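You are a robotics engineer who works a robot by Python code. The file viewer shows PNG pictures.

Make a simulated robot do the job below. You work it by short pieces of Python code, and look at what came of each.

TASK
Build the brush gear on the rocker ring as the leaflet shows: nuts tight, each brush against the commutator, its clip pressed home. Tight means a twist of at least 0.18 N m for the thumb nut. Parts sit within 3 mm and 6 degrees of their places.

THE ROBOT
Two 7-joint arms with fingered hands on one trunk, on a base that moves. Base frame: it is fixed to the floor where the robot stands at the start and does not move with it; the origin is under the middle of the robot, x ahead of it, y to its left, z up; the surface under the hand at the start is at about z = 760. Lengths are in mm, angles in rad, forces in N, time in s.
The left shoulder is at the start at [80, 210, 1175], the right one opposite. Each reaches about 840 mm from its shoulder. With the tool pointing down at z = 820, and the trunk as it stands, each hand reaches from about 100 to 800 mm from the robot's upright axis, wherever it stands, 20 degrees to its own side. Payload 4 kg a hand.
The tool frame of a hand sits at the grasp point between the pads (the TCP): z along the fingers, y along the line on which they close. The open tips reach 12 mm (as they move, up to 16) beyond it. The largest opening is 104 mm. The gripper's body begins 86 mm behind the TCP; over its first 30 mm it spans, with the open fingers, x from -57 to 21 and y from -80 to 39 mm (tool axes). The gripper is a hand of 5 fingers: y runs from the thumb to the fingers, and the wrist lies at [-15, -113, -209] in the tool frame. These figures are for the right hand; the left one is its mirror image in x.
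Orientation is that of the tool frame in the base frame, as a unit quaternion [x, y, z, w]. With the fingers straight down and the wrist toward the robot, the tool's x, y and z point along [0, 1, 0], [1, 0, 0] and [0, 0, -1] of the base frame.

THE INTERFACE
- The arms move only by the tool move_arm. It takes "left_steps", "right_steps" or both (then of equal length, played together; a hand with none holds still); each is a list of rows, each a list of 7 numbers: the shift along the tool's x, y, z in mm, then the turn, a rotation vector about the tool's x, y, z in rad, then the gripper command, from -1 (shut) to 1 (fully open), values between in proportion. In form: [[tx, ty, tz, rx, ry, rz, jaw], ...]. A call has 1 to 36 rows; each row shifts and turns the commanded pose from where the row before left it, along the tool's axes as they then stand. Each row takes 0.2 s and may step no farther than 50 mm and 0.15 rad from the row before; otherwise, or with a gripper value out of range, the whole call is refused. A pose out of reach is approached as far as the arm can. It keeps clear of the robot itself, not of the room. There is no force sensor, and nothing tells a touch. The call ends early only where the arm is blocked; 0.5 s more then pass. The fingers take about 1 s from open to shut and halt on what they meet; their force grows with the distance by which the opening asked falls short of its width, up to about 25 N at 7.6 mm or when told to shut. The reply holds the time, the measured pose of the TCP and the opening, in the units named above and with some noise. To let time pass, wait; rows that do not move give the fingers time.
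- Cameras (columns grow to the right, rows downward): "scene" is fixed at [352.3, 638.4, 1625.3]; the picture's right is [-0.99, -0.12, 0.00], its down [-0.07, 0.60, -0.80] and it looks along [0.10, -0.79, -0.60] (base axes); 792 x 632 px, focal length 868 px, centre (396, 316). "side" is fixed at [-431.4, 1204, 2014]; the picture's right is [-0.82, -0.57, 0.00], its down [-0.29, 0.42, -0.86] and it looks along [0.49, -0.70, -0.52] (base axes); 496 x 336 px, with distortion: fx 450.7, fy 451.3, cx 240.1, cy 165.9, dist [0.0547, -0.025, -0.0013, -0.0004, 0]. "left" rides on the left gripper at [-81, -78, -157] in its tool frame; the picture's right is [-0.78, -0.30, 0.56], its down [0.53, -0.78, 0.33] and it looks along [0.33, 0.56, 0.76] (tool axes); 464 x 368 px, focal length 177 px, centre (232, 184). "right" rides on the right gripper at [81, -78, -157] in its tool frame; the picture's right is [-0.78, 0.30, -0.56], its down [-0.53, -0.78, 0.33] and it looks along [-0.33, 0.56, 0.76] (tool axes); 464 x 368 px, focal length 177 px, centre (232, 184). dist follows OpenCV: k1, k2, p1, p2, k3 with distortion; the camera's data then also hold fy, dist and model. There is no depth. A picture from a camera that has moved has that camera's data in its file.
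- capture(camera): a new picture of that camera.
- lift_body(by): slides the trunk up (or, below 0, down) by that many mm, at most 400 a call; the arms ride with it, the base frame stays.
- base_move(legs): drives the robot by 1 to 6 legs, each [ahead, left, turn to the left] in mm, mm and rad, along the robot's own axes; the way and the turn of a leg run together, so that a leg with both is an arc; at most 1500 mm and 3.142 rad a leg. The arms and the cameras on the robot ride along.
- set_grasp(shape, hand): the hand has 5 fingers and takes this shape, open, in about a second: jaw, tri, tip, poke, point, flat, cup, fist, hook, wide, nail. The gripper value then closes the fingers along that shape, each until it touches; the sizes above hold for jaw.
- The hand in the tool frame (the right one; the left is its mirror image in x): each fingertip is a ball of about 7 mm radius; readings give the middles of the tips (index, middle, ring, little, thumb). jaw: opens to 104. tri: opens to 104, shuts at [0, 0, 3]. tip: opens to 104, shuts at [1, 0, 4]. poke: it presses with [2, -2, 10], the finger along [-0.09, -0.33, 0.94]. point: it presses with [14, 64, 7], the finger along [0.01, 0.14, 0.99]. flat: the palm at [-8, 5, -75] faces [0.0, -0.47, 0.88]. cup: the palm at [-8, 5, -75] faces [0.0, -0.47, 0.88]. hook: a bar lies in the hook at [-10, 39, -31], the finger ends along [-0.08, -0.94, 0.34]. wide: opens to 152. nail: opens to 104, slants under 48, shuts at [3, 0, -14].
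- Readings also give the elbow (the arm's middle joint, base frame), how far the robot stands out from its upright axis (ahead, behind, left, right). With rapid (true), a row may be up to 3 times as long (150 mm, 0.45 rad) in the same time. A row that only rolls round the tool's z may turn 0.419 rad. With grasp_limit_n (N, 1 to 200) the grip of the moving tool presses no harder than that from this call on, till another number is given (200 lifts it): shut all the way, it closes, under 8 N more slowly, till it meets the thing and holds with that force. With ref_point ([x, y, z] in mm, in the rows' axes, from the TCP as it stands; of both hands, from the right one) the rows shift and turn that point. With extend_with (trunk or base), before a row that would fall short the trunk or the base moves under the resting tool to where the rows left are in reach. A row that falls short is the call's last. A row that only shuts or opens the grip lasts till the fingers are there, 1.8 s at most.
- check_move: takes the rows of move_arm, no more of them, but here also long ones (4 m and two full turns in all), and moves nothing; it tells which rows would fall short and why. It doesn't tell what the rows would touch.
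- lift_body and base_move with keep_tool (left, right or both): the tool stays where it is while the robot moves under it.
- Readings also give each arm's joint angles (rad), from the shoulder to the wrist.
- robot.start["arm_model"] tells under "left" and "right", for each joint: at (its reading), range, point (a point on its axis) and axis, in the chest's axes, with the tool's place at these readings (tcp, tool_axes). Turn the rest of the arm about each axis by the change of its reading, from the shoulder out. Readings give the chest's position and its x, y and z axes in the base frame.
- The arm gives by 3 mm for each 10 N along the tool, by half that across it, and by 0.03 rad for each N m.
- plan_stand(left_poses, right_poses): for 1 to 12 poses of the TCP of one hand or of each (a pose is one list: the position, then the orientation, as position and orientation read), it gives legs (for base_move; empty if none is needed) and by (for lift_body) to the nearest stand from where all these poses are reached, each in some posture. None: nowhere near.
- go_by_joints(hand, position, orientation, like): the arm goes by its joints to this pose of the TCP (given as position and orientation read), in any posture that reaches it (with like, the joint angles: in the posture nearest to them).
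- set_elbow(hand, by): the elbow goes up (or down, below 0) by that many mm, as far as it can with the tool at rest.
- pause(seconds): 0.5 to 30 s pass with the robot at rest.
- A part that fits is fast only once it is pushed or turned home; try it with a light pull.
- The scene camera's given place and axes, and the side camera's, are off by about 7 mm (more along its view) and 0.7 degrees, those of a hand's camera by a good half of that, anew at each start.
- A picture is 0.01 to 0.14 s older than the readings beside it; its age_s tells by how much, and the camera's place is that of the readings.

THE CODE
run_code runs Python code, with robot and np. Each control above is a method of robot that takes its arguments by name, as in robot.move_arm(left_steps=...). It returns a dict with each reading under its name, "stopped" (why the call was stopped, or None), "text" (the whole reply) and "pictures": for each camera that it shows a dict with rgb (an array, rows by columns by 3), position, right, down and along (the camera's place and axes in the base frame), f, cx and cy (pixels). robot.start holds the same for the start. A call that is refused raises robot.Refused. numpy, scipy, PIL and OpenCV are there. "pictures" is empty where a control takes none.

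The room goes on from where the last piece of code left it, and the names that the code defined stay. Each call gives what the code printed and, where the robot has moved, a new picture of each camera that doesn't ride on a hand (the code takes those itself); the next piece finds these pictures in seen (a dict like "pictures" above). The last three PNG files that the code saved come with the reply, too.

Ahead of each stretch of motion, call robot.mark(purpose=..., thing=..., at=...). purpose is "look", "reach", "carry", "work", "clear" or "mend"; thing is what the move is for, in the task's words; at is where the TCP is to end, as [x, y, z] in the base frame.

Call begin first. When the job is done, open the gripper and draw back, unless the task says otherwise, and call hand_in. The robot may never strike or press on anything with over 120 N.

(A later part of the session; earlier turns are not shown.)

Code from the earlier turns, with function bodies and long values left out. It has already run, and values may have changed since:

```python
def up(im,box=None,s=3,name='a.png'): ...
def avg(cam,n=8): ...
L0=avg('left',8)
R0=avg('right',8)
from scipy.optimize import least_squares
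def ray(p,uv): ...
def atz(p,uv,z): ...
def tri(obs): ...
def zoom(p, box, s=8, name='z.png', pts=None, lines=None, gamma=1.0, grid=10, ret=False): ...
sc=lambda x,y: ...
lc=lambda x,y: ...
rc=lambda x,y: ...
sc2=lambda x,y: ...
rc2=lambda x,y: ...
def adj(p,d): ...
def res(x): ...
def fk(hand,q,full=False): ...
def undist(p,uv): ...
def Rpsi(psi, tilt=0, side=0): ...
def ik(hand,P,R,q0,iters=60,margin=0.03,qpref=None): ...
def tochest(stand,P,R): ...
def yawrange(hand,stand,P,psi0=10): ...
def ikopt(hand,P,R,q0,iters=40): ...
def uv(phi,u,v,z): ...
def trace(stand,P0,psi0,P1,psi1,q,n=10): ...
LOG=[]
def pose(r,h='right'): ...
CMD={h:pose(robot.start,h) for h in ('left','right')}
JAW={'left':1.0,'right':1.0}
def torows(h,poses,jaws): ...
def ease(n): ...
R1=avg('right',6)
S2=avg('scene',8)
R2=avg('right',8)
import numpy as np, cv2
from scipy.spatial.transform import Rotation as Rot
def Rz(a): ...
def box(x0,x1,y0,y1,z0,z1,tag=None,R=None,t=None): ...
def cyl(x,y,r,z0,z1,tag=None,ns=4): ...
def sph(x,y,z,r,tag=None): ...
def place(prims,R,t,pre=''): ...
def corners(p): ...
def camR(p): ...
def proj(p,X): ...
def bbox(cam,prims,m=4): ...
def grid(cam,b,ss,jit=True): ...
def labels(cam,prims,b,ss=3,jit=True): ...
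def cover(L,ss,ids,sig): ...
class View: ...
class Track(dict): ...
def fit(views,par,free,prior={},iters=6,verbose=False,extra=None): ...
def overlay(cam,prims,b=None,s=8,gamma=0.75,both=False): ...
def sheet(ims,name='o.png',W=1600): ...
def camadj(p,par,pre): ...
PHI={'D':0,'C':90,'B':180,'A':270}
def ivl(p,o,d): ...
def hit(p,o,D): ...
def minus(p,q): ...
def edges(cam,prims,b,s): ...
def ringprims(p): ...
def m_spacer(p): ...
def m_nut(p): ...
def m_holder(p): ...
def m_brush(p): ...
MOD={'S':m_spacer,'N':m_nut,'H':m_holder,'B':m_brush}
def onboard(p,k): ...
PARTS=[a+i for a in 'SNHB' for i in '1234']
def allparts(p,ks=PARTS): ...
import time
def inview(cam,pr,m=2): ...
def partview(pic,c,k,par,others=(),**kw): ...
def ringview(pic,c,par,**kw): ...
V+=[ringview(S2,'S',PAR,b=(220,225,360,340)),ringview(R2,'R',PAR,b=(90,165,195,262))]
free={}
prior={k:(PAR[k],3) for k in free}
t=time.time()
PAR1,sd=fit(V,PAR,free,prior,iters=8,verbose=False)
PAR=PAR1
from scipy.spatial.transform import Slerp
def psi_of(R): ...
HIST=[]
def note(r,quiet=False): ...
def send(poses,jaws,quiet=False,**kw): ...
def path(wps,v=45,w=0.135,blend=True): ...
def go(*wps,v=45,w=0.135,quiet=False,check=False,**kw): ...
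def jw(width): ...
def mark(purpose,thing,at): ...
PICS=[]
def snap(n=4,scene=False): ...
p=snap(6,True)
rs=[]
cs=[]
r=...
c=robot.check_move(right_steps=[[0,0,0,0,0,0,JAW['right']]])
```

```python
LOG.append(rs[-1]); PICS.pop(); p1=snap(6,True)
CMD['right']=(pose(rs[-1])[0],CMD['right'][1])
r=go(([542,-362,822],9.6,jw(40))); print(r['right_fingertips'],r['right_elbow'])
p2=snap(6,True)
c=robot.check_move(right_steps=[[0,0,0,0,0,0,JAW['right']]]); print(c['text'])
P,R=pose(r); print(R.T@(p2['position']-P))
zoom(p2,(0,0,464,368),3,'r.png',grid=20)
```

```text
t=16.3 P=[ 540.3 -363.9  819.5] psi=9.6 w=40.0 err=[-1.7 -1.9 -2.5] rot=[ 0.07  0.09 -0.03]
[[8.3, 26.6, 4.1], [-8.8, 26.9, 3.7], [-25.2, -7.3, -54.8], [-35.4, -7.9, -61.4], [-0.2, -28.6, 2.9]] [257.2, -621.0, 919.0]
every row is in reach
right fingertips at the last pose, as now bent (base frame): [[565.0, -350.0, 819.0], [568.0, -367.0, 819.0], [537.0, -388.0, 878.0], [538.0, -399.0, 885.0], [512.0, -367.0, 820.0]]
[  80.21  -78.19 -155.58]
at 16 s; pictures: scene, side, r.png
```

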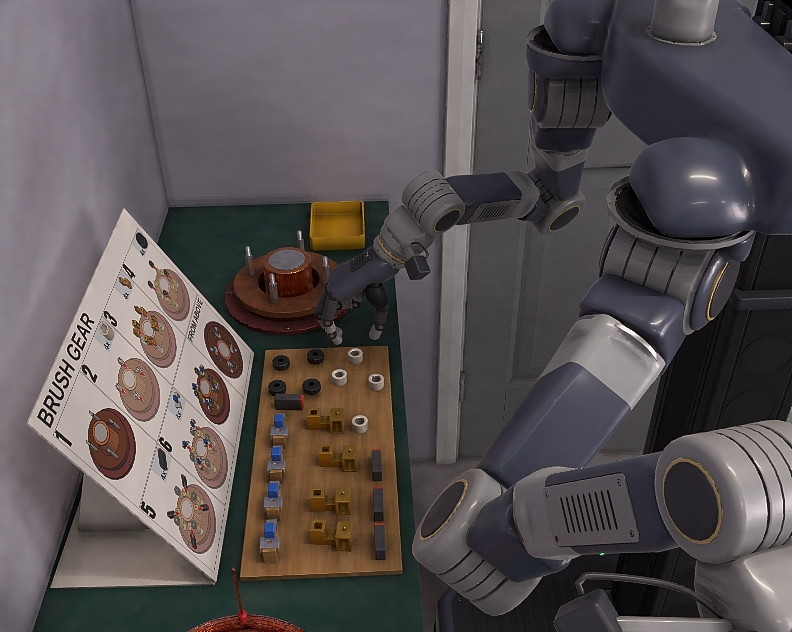

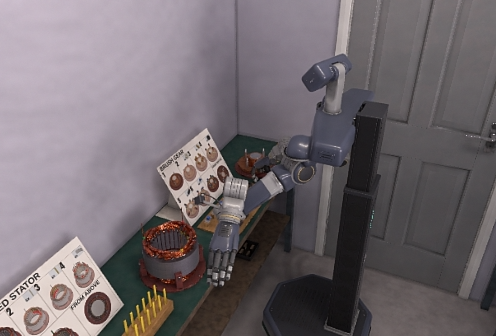

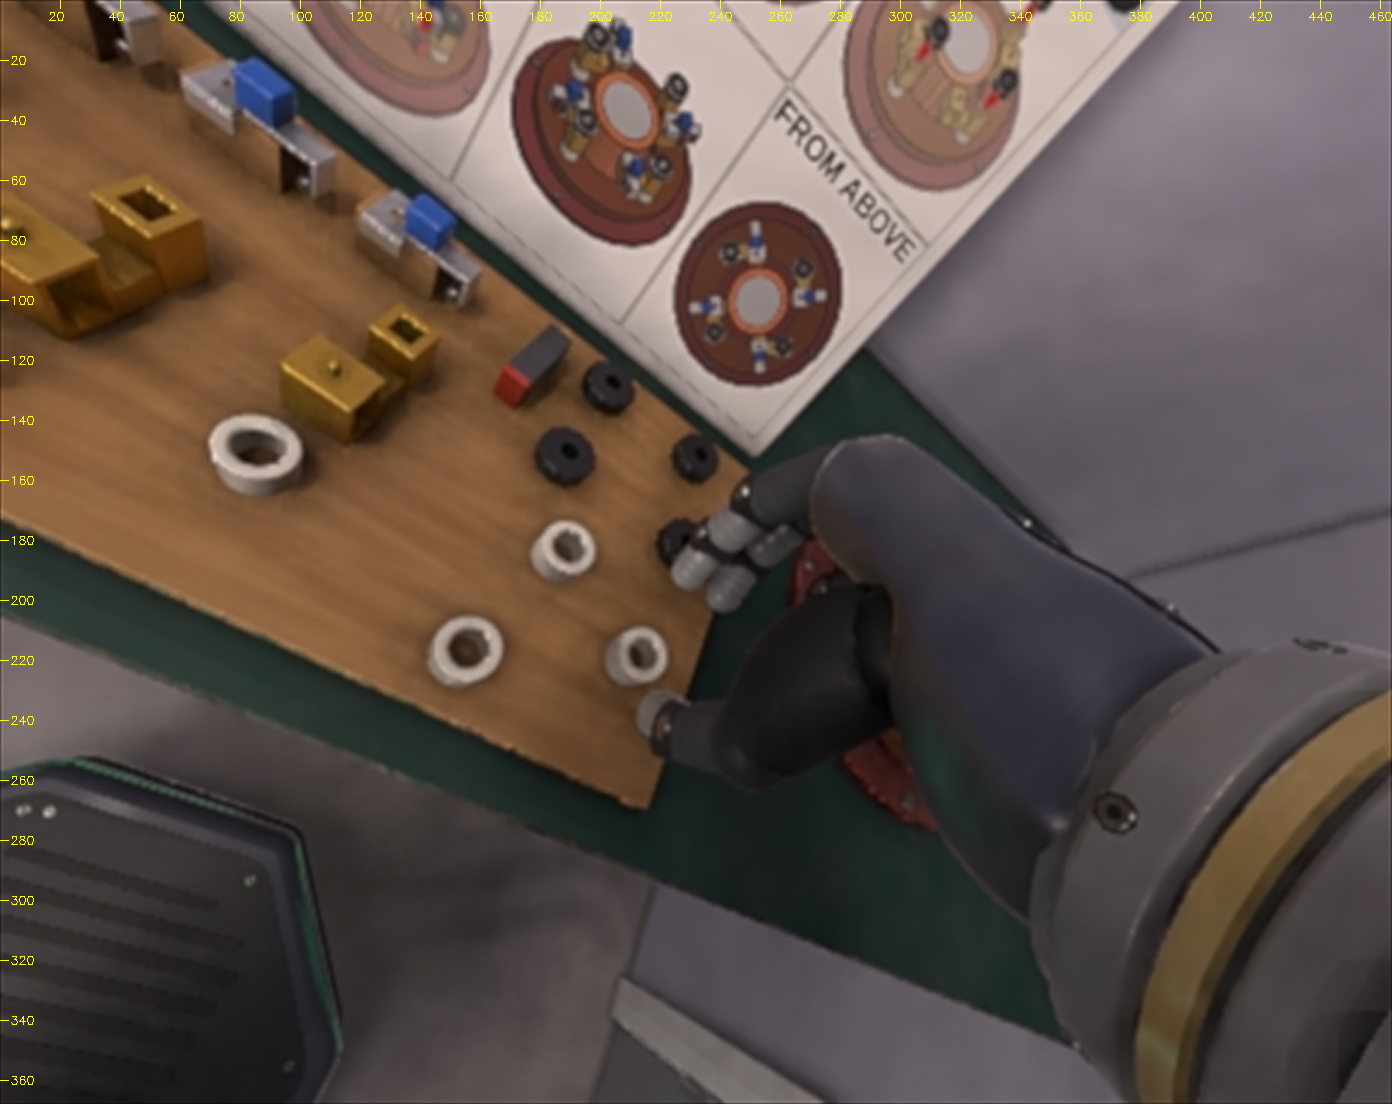

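```python
KEY='right fingertips at the last pose, as now bent (base frame)'
def cmdpose(n=5):
    rng=np.random.default_rng(1); data=[]
    for i in range(n*2+4):
        if i<n*2: t=rng.uniform(-3,3,3); rv=[[0,0,0],[0,0,3.1],[3.1,0,0],[0,3.1,0]][i%4]
        else: t=np.array([[1500,0,0],[-1500,0,0],[0,1500,0],[0,-1500,0]][i-n*2])+rng.uniform(-3,3,3); rv=[0,0,0]
        c=robot.check_move(right_steps=[[float(v) for v in list(t)+rv+[JAW['right']]]])
        if KEY in c: data.append((t,Rot.from_rotvec(rv).as_matrix(),np.array(c[KEY])))
    P0,R0=CMD['right']; f0=np.array(LOG[-1]['right_fingertips'])
    def res(x):
        R=R0@Rot.from_rotvec(x[3:6]).as_matrix(); F=f0+x[6:].reshape(5,3)
        return np.concatenate([((P0+x[:3]+(t+F@Q.T)@R.T)-Y).ravel() for t,Q,Y in data])
    s=least_squares(res,np.zeros(21),x_scale='jac')
    return P0+s.x[:3],R0@Rot.from_rotvec(s.x[3:6]).as_matrix(),f0+s.x[6:].reshape(5,3),s.fun.std(),len(data)
t=time.time();Pc,Rc_,F,e,n=cmdpose(6); print(Pc,np.degrees(Rot.from_matrix(Rc_@Rpsi(9.6).T).as_rotvec()),e,n,time.time()-t); print(F)
```

```text
Traceback (most recent call last):
  File "code16", line 16, in <module>
    t=time.time();Pc,Rc_,F,e,n=cmdpose(6); print(Pc,np.degrees(Rot.from_matrix(Rc_@Rpsi(9.6).T).as_rotvec()),e,n,time.time()-t); print(F)
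                               ~~~~~~~^^^
  File "code16", line 8, in cmdpose
    c=robot.check_move(right_steps=[[float(v) for v in list(t)+rv+[JAW['right']]]])
Refused: -1502.6259025251009 is not a number from -1500 to 1500
at 16 s; pictures: scene, side
```

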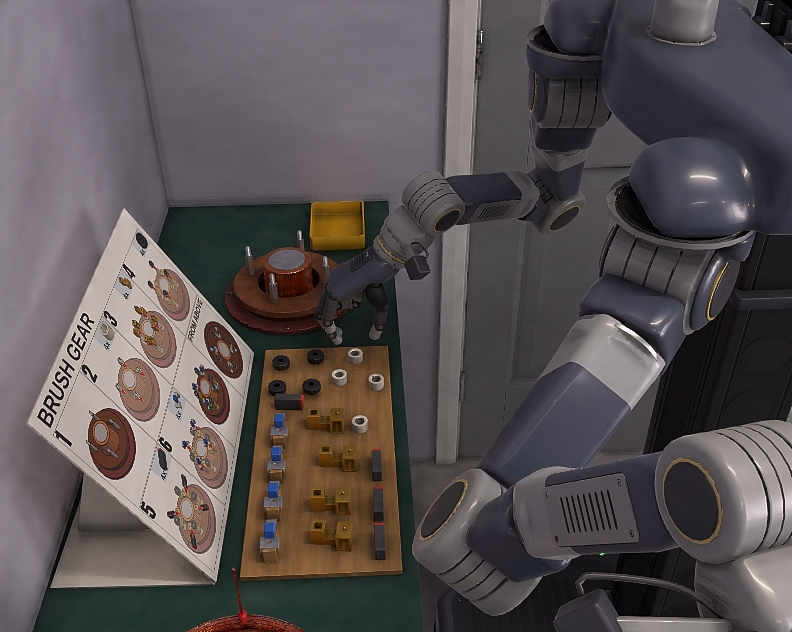

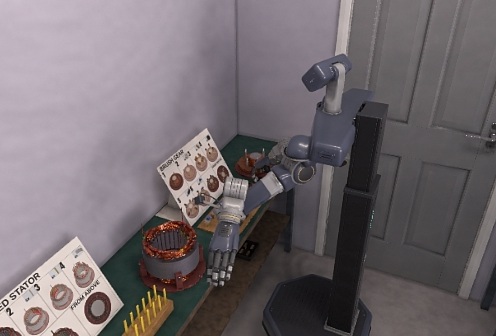

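```python
def cmdpose(n=5):
    rng=np.random.default_rng(1); data=[]
    for i in range(n*2+4):
        if i<n*2: t=rng.uniform(-3,3,3); rv=[[0,0,0],[0,0,1.4],[1.4,0,0],[0,1.4,0],[0,0,-1.4],[-1.4,0,0]][i%6]
        else: t=np.array([[600,0,0],[-600,0,0],[0,600,0],[0,-600,0]][i-n*2])+rng.uniform(-3,3,3); rv=[0,0,0]
        c=robot.check_move(right_steps=[[float(v) for v in list(t)+rv+[JAW['right']]]])
        if KEY in c: data.append((t,Rot.from_rotvec(rv).as_matrix(),np.array(c[KEY])))
    P0,R0=CMD['right']; f0=np.array(LOG[-1]['right_fingertips'])
    def res(x):
        R=R0@Rot.from_rotvec(x[3:6]).as_matrix(); F=f0+x[6:].reshape(5,3)
        return np.concatenate([((P0+x[:3]+(t+F@Q.T)@R.T)-Y).ravel() for t,Q,Y in data])
    s=least_squares(res,np.zeros(21),x_scale='jac')
    return P0+s.x[:3],R0@Rot.from_rotvec(s.x[3:6]).as_matrix(),f0+s.x[6:].reshape(5,3),s.fun.std(),len(data)
t=time.time();Pc,Rc_,F,e,n=cmdpose(6); print(Pc,np.degrees(Rot.from_matrix(Rc_@Rpsi(9.6).T).as_rotvec()),e,n,time.time()-t); print(F)
# hand mask and 2D measurement of parts
def handmask(pic,grow=0):
    r=pic['reading']; P,R=pose(r); f=np.array(r['right_fingertips']); m=np.zeros(pic['rgb'].shape[:2],np.uint8)
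    Pc,Rc=toolpose_nom(pic); cam=camadj(pic,PAR,'R')
    def circ(X,rad):
        c=proj(cam,Pc+Rc@X); rr=rad*177.3/np.linalg.norm(Pc+Rc@X-cam['position'])+grow
        return [c+rr*np.array([np.cos(a),np.sin(a)]) for a in np.linspace(0,6.28,16)]
    for pts in [circ(f[0],8.5)+circ(f[1],8.5)+circ(f[0]+[0,7,-20],9.5)+circ(f[0]+[0,9,-42],10)+[(278,146),(290,190),(262,190)],
                circ(f[4],8.5)+circ(f[4]+[0,-7,-18],10.5)+[(238,266),(256,268),(256,225)],
                [(236,232),(248,212),(268,190),(272,146),(300,140),(464,210),(464,368),(350,368),(296,250),(256,268),(238,266)]]:
        cv2.fillConvexPoly(m,cv2.convexHull(np.array(pts,np.float32)).round().astype(np.int32),1)
    return 1-m
# nominal camera place on the hand, from the pictures so far
def ext_of(pic):
    P,R=pose(pic['reading']); return R.T@(pic['position']-P),R.T@camR(pic)
R0['reading']=robot.start; R1['reading']=LOG[0]; R2['reading']=LOG[1]
for q in (R0,R1,R2,p1,p2): e=ext_of(q); print(e[0],np.round(e[1].T.ravel(),4).tolist())
EXT_t=np.mean([ext_of(q)[0] for q in (R0,R1,R2,p1,p2)],0); EXT_R=Rot.from_matrix(np.array([ext_of(q)[1] for q in (R0,R1,R2,p1,p2)])).mean().as_matrix()
def toolpose_nom(pic):
    R=camR(pic)@EXT_R.T; return pic['position']-R@EXT_t,R
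for q in (p1,p2): q['mask']=handmask(q)
a=zoom(p2,(150,130,330,290),5,ret=True); m=cv2.resize(p2['mask'][130:290,150:330],None,fx=5,fy=5,interpolation=cv2.INTER_NEAREST); a[m==0,0]+=40
sheet([a,zoom(p2,(20,0,170,110),6,ret=True,gamma=.7),overlay(camadj(p2,PAR,'R'),allparts(PAR),(0,50,250,235),6)])
```

```text
[ 539.96 -362.29  822.63] [-0.05 -0.08 -0.07] 0.2658050034221104 16 5.949128866195679
[[  8.14  27.03   4.07]
 [ -9.02  26.88   4.09]
 [-24.96  -7.09 -54.99]
 [-35.91  -8.07 -61.97]
 [  0.02 -27.96   3.05]]
[  80.42  -78.02 -155.68] [-0.7761, 0.2965, -0.5566, -0.5345, -0.7776, 0.3312, -0.3346, 0.5545, 0.7619]
[  82.22  -77.52 -156.27] [-0.7774, 0.2963, -0.5549, -0.5337, -0.7776, 0.3324, -0.333, 0.5546, 0.7626]
[  82.23  -77.28 -156.85] [-0.7763, 0.2944, -0.5575, -0.5337, -0.7776, 0.3325, -0.3356, 0.5556, 0.7607]
[  81.06  -78.97 -157.07] [-0.7763, 0.2967, -0.5561, -0.5346, -0.7773, 0.3315, -0.3339, 0.5547, 0.7621]
[  80.21  -78.19 -155.58] [-0.7766, 0.2951, -0.5566, -0.5341, -0.777, 0.3332, -0.3342, 0.556, 0.761]
at 16 s; pictures: scene, side
```

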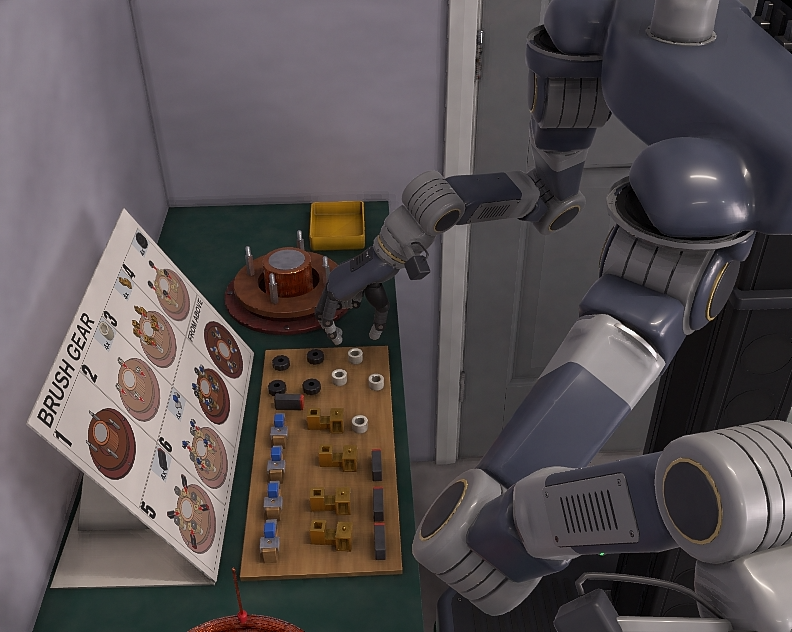

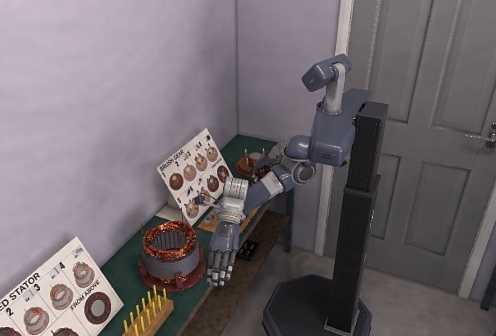

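View /workdir/runs/start0/o.png

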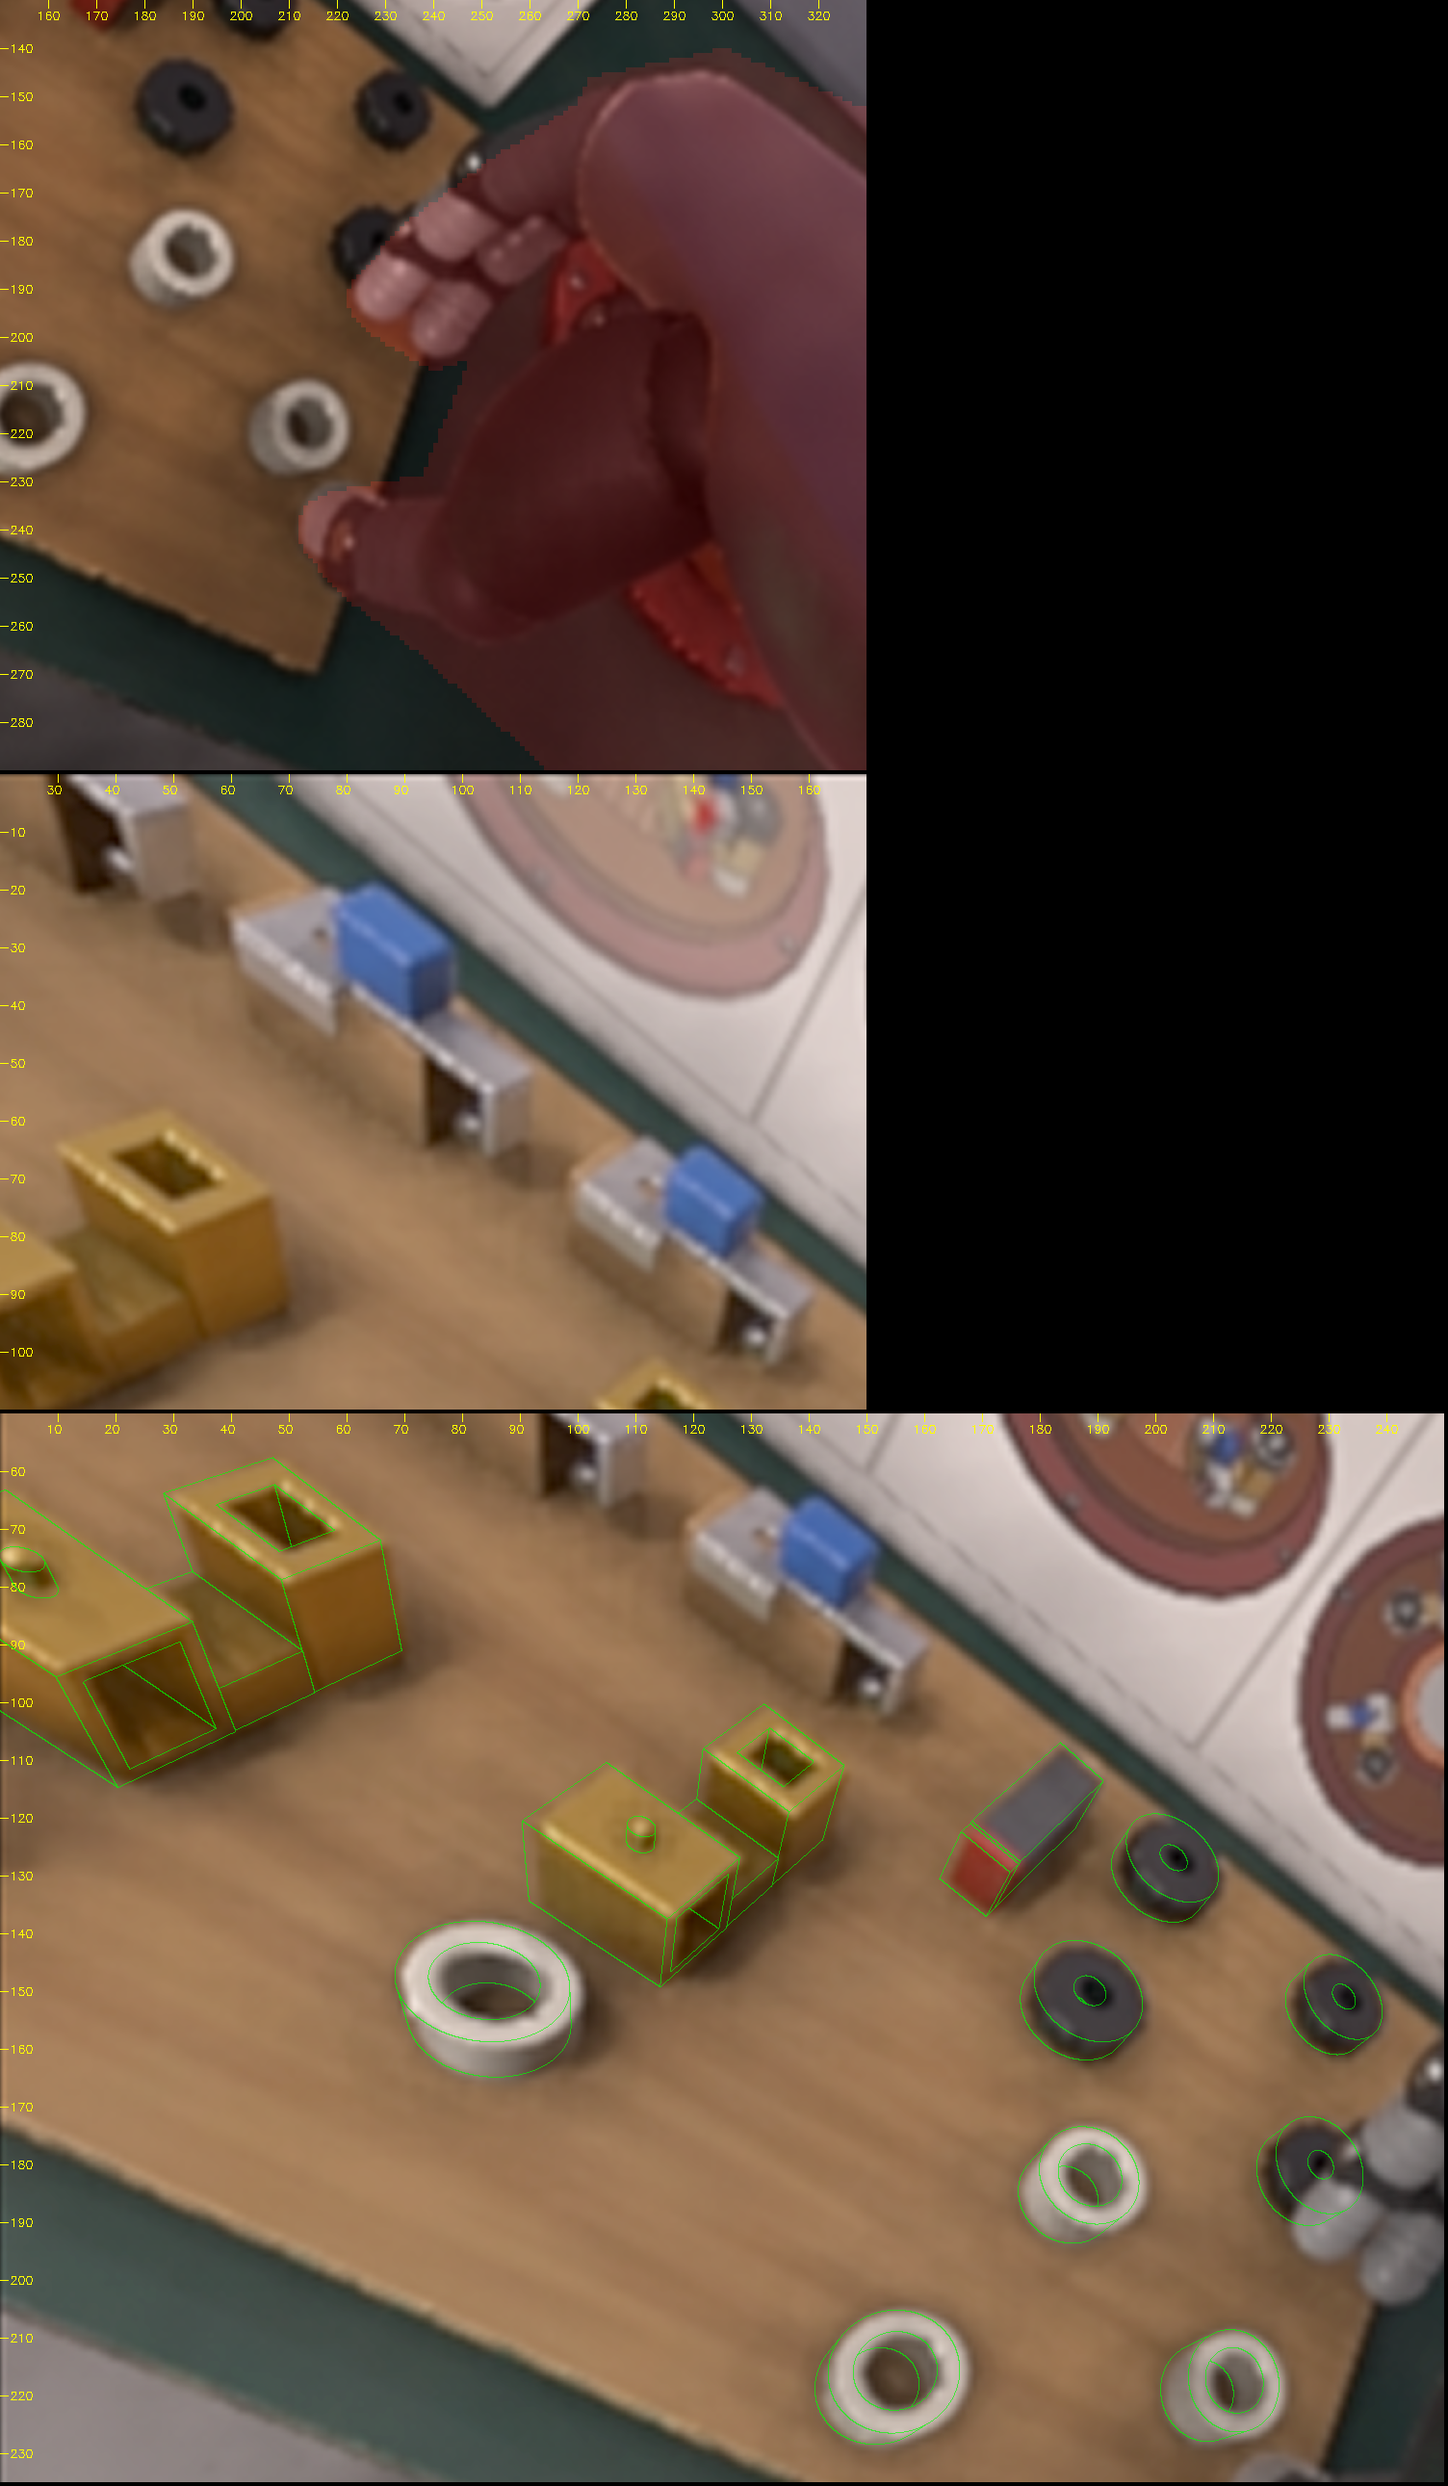

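```python
import os; print(os.cpu_count())
CMD['right']=(Pc,Rc_); p2['cmd']=CMD['right']
EXT_t=np.array([81.,-78.,-156.6])
def toolread(pic):
    P1,R1_=pose(pic['reading']); P2,R2_=toolpose_nom(pic)
    return (P1+P2)/2,Rot.from_matrix(np.array([R1_,R2_])).mean().as_matrix()
def vec(p,pre,ks='xyz'): return np.array([p[pre+k] for k in ks])
def toolof(pic,p):
    n=pic['name']; P,R=pic['T0']; return P+vec(p,n),Rot.from_rotvec(np.radians(vec(p,n,'abc'))).as_matrix()@R
def camfrom(pic,P,R,p):
    q=dict(pic); Rc=R@EXT_R; q['position']=P+R@EXT_t+Rc@vec(p,'R'); q['right'],q['down'],q['along']=(Rc@Rot.from_rotvec(np.radians(vec(p,'R','abc'))).as_matrix()).T; return q
def rcam(pic,p): return camfrom(pic,*toolof(pic,p),p)
def reg(pic,name):
    pic['name']=name; pic['T0']=toolread(pic); pic['mask']=handmask(pic,2)
    for k in 'xyzabc': PAR[name+k]=0.
    return pic
for q,n in ((R0,'q0'),(R2,'q1'),(p1,'q2'),(p2,'q3')): reg(q,n)
def anycam(pic,p): return rcam(pic,p) if 'T0' in pic else camadj(pic,p,'S' if pic['f']>800 else 'L')
def sigof(pic): return 0.55 if pic['f']>800 else 0.95
def visible(pic,pr,p):
    cam=anycam(pic,p); C=np.concatenate([corners(x) for x in pr])
    if ((C-cam['position'])@cam['along']).min()<20 or not inview(cam,pr,0): return False
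    if 'mask' in pic:
        u=proj(cam,C.mean(0)); return bool(pic['mask'][int(u[1]),int(u[0])])
    return True
def partview(pic,k,par,others=(),**kw):
    return View(lambda p:(anycam(pic,p),allparts(p,[k]+list(others))),par,sigof(pic),focus=[k],mask=pic.get('mask'),**kw)
def ringview(pic,par,**kw):
    cam=anycam(pic,par); a=np.linspace(0,6.3,40); pts=np.concatenate([np.stack([par['cx']+r*np.cos(a),par['cy']+r*np.sin(a),0*a+z],1) for r,z in((110,762),(72,855))]); u=proj(cam,pts); H,W=pic['rgb'].shape[:2]
    b=(max(0,int(u[:,0].min()-4)),max(0,int(u[:,1].min()-4)),min(W,int(u[:,0].max()+5)),min(H,int(u[:,1].max()+5)))
    return View(lambda p:(anycam(pic,p),ringprims(p)),par,sigof(pic),b=b,mask=pic.get('mask'),**kw)
V=[]
for pic in (S2,L0,R0,R2,p1,p2):
    for k in PARTS:
        if visible(pic,onboard(PAR,k),PAR): V.append(partview(pic,k,PAR,['B4'] if k=='N1' else ['N1'] if k=='B4' else []))
V+=[ringview(q,PAR) for q in (S2,R2,p1)]
for k in ('h_t0','h_t1'): free.pop(k,None)
for k in list(free): 
    if k not in prior or k[0] not in 'SLR' or '_' in k: prior[k]=(PAR[k],2)
def picfree(free,prior,n,st=0.6,sr=0.1):
    for k in 'xyz': free[n+k]=.3; prior[n+k]=(0,st/3)
    for k in 'abc': free[n+k]=.1; prior[n+k]=(0,sr/3)
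for n in ('q0','q1','q2','q3'): picfree(free,prior,n)
t=time.time();PAR,sd=fit(V,PAR,free,prior,iters=6);print(len(V),time.time()-t)
def show(keys): print(' '.join(f'{k}={PAR[k]:.2f}' for k in keys))
show(free)
for q in (p1,p2): print(toolof(q,PAR)[0],pose(q['reading'])[0],toolpose_nom(q)[0])
```

```text
2
65 124.02227401733398
S1_x=511.61 S1_y=-217.70 S2_x=556.95 S2_y=-311.52 S3_x=501.60 S3_y=-307.79 S4_x=541.55 S4_y=-362.70 N1_x=642.64 N1_y=-276.37 N2_x=593.47 N2_y=-285.09 N3_x=649.91 N3_y=-332.46 N4_x=601.46 N4_y=-352.72 H1_x=530.88 H1_y=-22.99 H1_a=-87.83 H2_x=542.15 H2_y=-73.27 H2_a=-81.62 H3_x=545.56 H3_y=-148.26 H3_a=-85.02 H4_x=575.13 H4_y=-215.05 H4_a=-82.70 B1_x=456.18 B1_y=-20.82 B1_a=-80.01 B2_x=466.12 B2_y=-77.20 B2_a=-81.22 B3_x=477.58 B3_y=-142.62 B3_a=-79.93 B4_x=618.05 B4_y=-247.87 B4_a=-175.86 zbd=771.16 sp_r=11.12 sp_h=13.62 sp_i=7.04 n_r=12.83 n_c=3.38 n_h=12.56 n_i=3.63 h_s=17.25 h_i=9.26 h_w=18.80 h_t=2.33 h_hs=24.78 h_b=8.71 h_hb=9.74 h_u0=-15.88 h_u1=8.40 h_h=24.60 h_pu=-3.39 h_ph=4.76 b_l=39.37 b_w=12.76 b_r=3.15 b_h=19.45 cx=681.49 cy=-528.47 rb=109.79 zb=769.14 rr=91.50 zr=793.34 tr=10.67 rh=51.04 rc=40.16 zc=833.76 rs=30.19 sq=8.57 su=58.89 sv=31.98 zs=832.48 rt=2.98 ztip=850.49 phi=55.06 Sx=-0.53 Sy=2.33 Sz=1.57 Sa=-0.18 Sb=-0.02 Sc=0.11 Lx=-1.09 Ly=0.36 Lz=1.01 La=-0.23 Lb=-0.15 Lc=-0.14 Rx=0.93 Ry=2.53 Rz=-2.75 Ra=0.12 Rb=-0.03 Rc=-0.13 q0x=0.18 q0y=-0.20 q0z=-0.34 q0a=-0.06 q0b=-0.07 q0c=-0.05 q1x=0.35 q1y=-0.26 q1z=-0.51 q1a=-0.04 q1b=0.09 q1c=-0.02 q2x=0.22 q2y=-0.24 q2z=0.36 q2a=-0.10 q2b=0.01 q2c=-0.01 q3x=-0.17 q3y=0.12 q3z=0.07 q3a=0.05 q3b=0.07 q3c=0.05
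[ 611.   -479.68  934.57] [ 611.3 -479.4  934. ] [ 610.26 -479.47  934.42]
[ 540.19 -364.16  819.1 ] [ 540.3 -363.9  819.5] [ 540.43 -364.65  818.56]
at 16 s; pictures: none, as the robot has not moved
```

```python
OFF=toolof(p2,PAR)[0]-CMD['right'][0]; print(OFF)
def got(*wps,**kw):
    """like go, with targets meant as true places"""
    return go(*[(np.array(w[0],float)-OFF,)+tuple(w[1:]) for w in wps],**kw)
def grip(j,limit=None,n=1):
    kw={} if limit is None else dict(grasp_limit_n=limit)
    return send([CMD['right']]*n,[j]*n,**kw)
T=np.array([PAR['S4_x'],PAR['S4_y'],784.])-Rpsi(9.6)@[-0.3,0.6,0]
r=got((T+[0,0,12],9.6,jw(38),26),(T,9.6,jw(38),12))
p3=reg(snap(4),'q4')
r=grip(-1,15); print(r['right_fingertips'])
p4=reg(snap(4,True),'q5')
HB=(180,165,280,265)
sheet([overlay(rcam(q,PAR),onboard(PAR,'S4'),HB,7) for q in (p3,p4)]+[zoom(p4['scene'],(310,290,410,390),7,ret=True,gamma=.7)])
```

```text
[ 0.24 -1.87 -3.53]
t=17.2 P=[ 539.8 -363.   786.3] psi=9.6 w=37.2 err=[-0.87 -2.37 -1.23] rot=[-0.09  0.07 -0.03]
t=18.9 P=[ 540.2 -362.8  786.2] psi=9.6 w=12.5 err=[-0.47 -2.17 -1.33] rot=[ 0.07  0.09 -0.03]
[[9.4, 10.6, 4.3], [-9.1, 13.3, 4.2], [-25.0, -7.6, -58.8], [-35.5, -7.4, -65.1], [0.8, -15.3, 3.6]]
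at 19 s; pictures: scene, side, o.png
```

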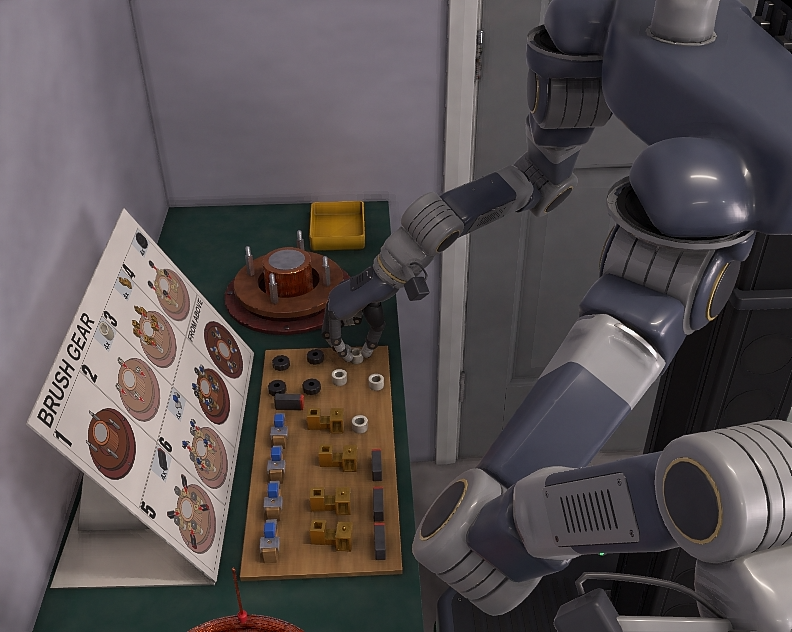

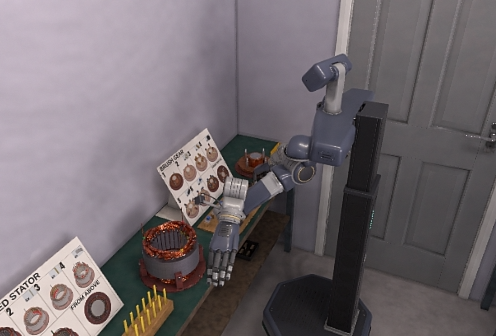

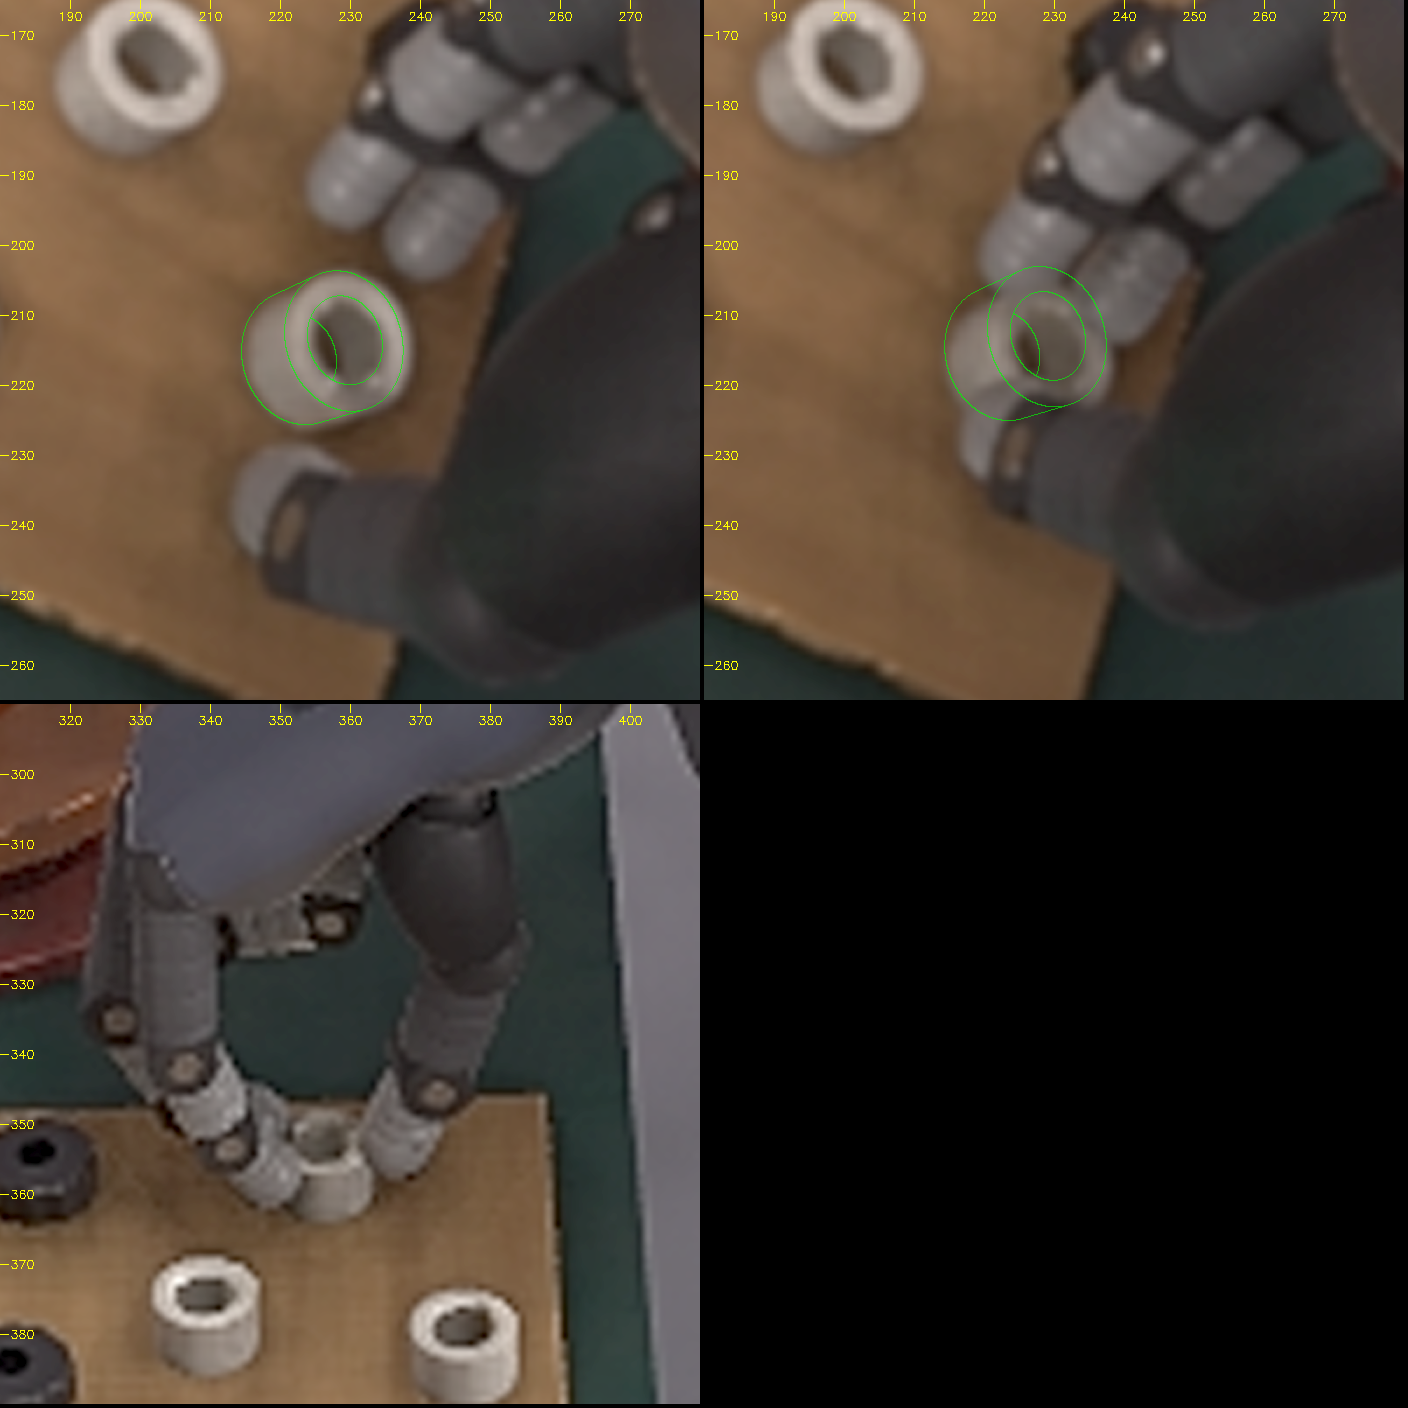

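```python
p4=reg(snap(10,True),'q5')
P,R=toolof(p4,PAR); f=np.array(LOG[-1]['right_fingertips'])
tips=[sph(*(P+R@f[i]),7,'f%d'%i) for i in (0,1,4)]
sheet([overlay(rcam(p4,PAR),tips+onboard(PAR,'S4'),(205,190,255,240),14,gamma=1,both=True),overlay(anycam(p4['scene'],PAR),tips+onboard(PAR,'S4'),(335,335,380,372),16,gamma=.8,both=True)])
```

```text
at 19 s; pictures: o.png
```

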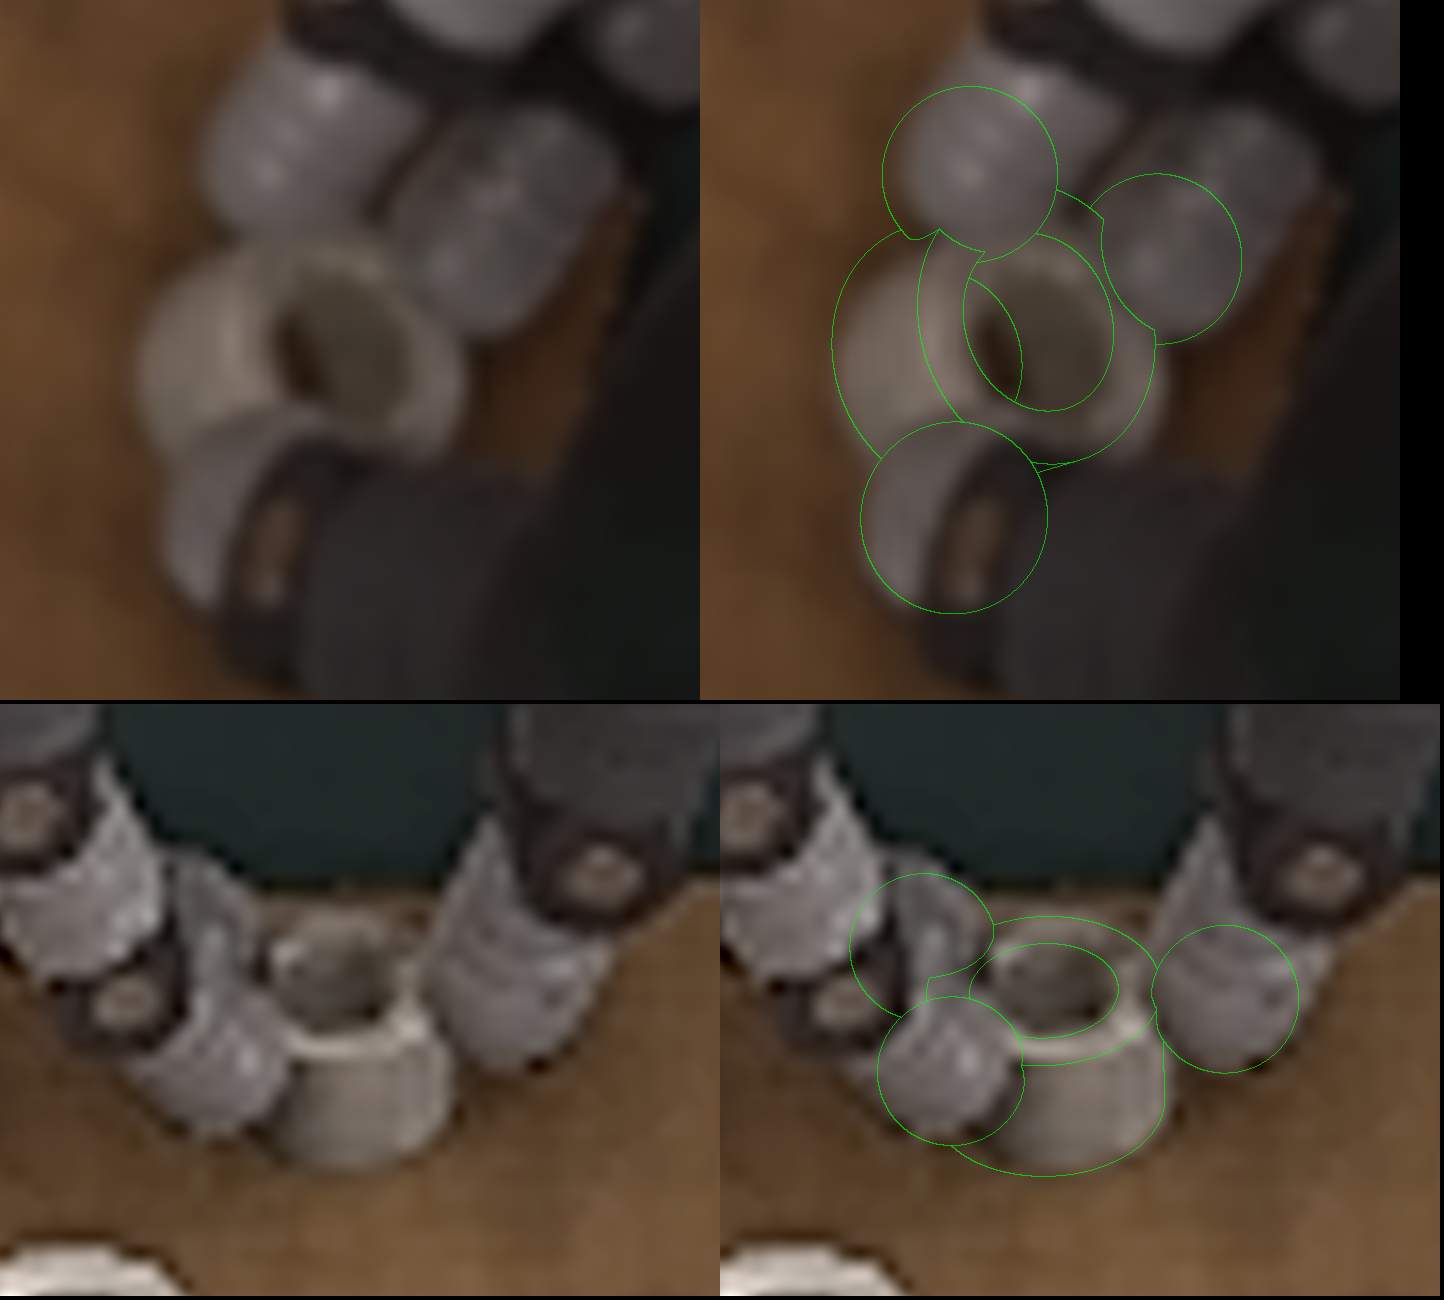

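```python
def stud(k,p=None):
    p=p or PAR; return np.array([p['cx'],p['cy'],0])+Rz(p['phi']+PHI[k])@[p['su'],p['sv'],0]
def fingers(f,P,R,shape='tri'):
    pr=[]
    for i in ((0,1) if shape=='tri' else (0,)):
        for d,r in (((0,0,0),6.8),((0,4,-4),7.2),((0,8,-8),7.8),((0,12,-14),8.3),((0,15,-21),8.8),((0,18,-28),9),((0,20,-36),10),((0,20,-46),10),((0,19,-56),11)): pr.append(sph(*(f[i]+d),r,'f'))
    for d,r in (((0,0,0),7.5),((0,-3,-6),8),((0,-7,-13),9),((0,-10,-21),9.5),((0,-13,-30),10),((0,-14,-40),12),((0,-13,-52),15),((0,-12,-66),17)): pr.append(sph(*(f[4]+d),r,'f'))
    return place(pr,R,P,'F')
PALM=np.ones((368,464),np.uint8); cv2.fillPoly(PALM,[np.array([(238,232),(246,212),(266,192),(268,150),(280,142),(300,142),(464,215),(464,368),(350,368),(296,250),(256,262),(238,256)],np.int32)],0)
def heldpose(p,P,R,pre='g'):
    # part frame in the tool: z up = -tool z; g_c = heading of the part's u from tool y
    Rp=Rpsi(0).T@Rot.from_rotvec(np.radians([p[pre+'a'],p[pre+'b'],0])).as_matrix()@Rz(p[pre+'c'])
    return P+R@vec(p,pre),R@Rp
def heldprims(p,kind,P,R,pre='g'):
    t,Rp=heldpose(p,P,R,pre); return place(MOD[kind](p),Rp,t,'held')
PLACED={}
def seat(kind,k,p):
    a=p['phi']+PHI[k]; z=p['zr']+{'S':0,'H':p['sp_h'],'N':p['sp_h']+p['h_hs']}.get(kind,0)
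    return stud(k,p)+[0,0,z],Rz(a)
def placedprims(p):
    pr=[]
    for (kind,k),d in PLACED.items():
        t,R=seat(kind,k,p); pr+=place(MOD[kind](p),R@Rz(p.get(kind+k+'da',0) if kind+k+'da' not in p else p[kind+k+'da']),t+R@[p[kind+k+'d'+c] if kind+k+'d'+c in p else 0 for c in 'uvz'],'on'+kind+k)
    return pr
def world(pic,p,kind=None,board=False):
    P,R=toolof(pic,p); f=np.array(pic['reading']['right_fingertips'])
    pr=(allparts(p,[k for k in PARTS if k not in GONE]) if board else ringprims(p)+placedprims(p))+fingers(f,P,R,pic['reading']['right_shape'])
    if kind: pr+=heldprims(p,kind,P,R)
    return pr
GONE={'S4'}
NP=[10]
def look(n=6):
    NP[0]+=1; pic=reg(snap(n,True),'q%d'%NP[0]); pic['mask']=PALM; return pic
def ringbox(cam,par,pic):
    a=np.linspace(0,6.3,40); pts=np.concatenate([np.stack([par['cx']+r*np.cos(a),par['cy']+r*np.sin(a),0*a+z],1) for r,z in((95,780),(75,870))]); u=proj(cam,pts); H,W=pic['rgb'].shape[:2]
    return (max(0,int(u[:,0].min()-4)),max(0,int(u[:,1].min()-4)),min(W,int(u[:,0].max()+5)),min(H,int(u[:,1].max()+5)))
PAR.update(gx=0,gy=-0.8,gz=15,ga=0,gb=0,gc=0)
B=stud('B'); mark('carry','spacer',[B[0],B[1],808])
P0=CMD['right'][0]; OFF=np.array([-0.5,-2,-1.3])
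r=got((P0+OFF+[0,0,25],9.6,None,25),([575,-425,880],7,None),([B[0],B[1],886],0,None),([B[0],B[1],872],0,None,12))
q=look()
sheet([overlay(rcam(q,PAR),world(q,PAR,'S'),(130,130,280,280),6),overlay(anycam(q['scene'],PAR),world(q,PAR,'S'),(260,190,340,270),8)])
```

```text
t=21.8 P=[ 675.5 -594.   870.3] psi=-0.0 w=9.7 err=[ 1.03 -0.94 -3.  ] rot=[-0.08  0.24  0.  ]
at 22 s; pictures: scene, side, o.png
```

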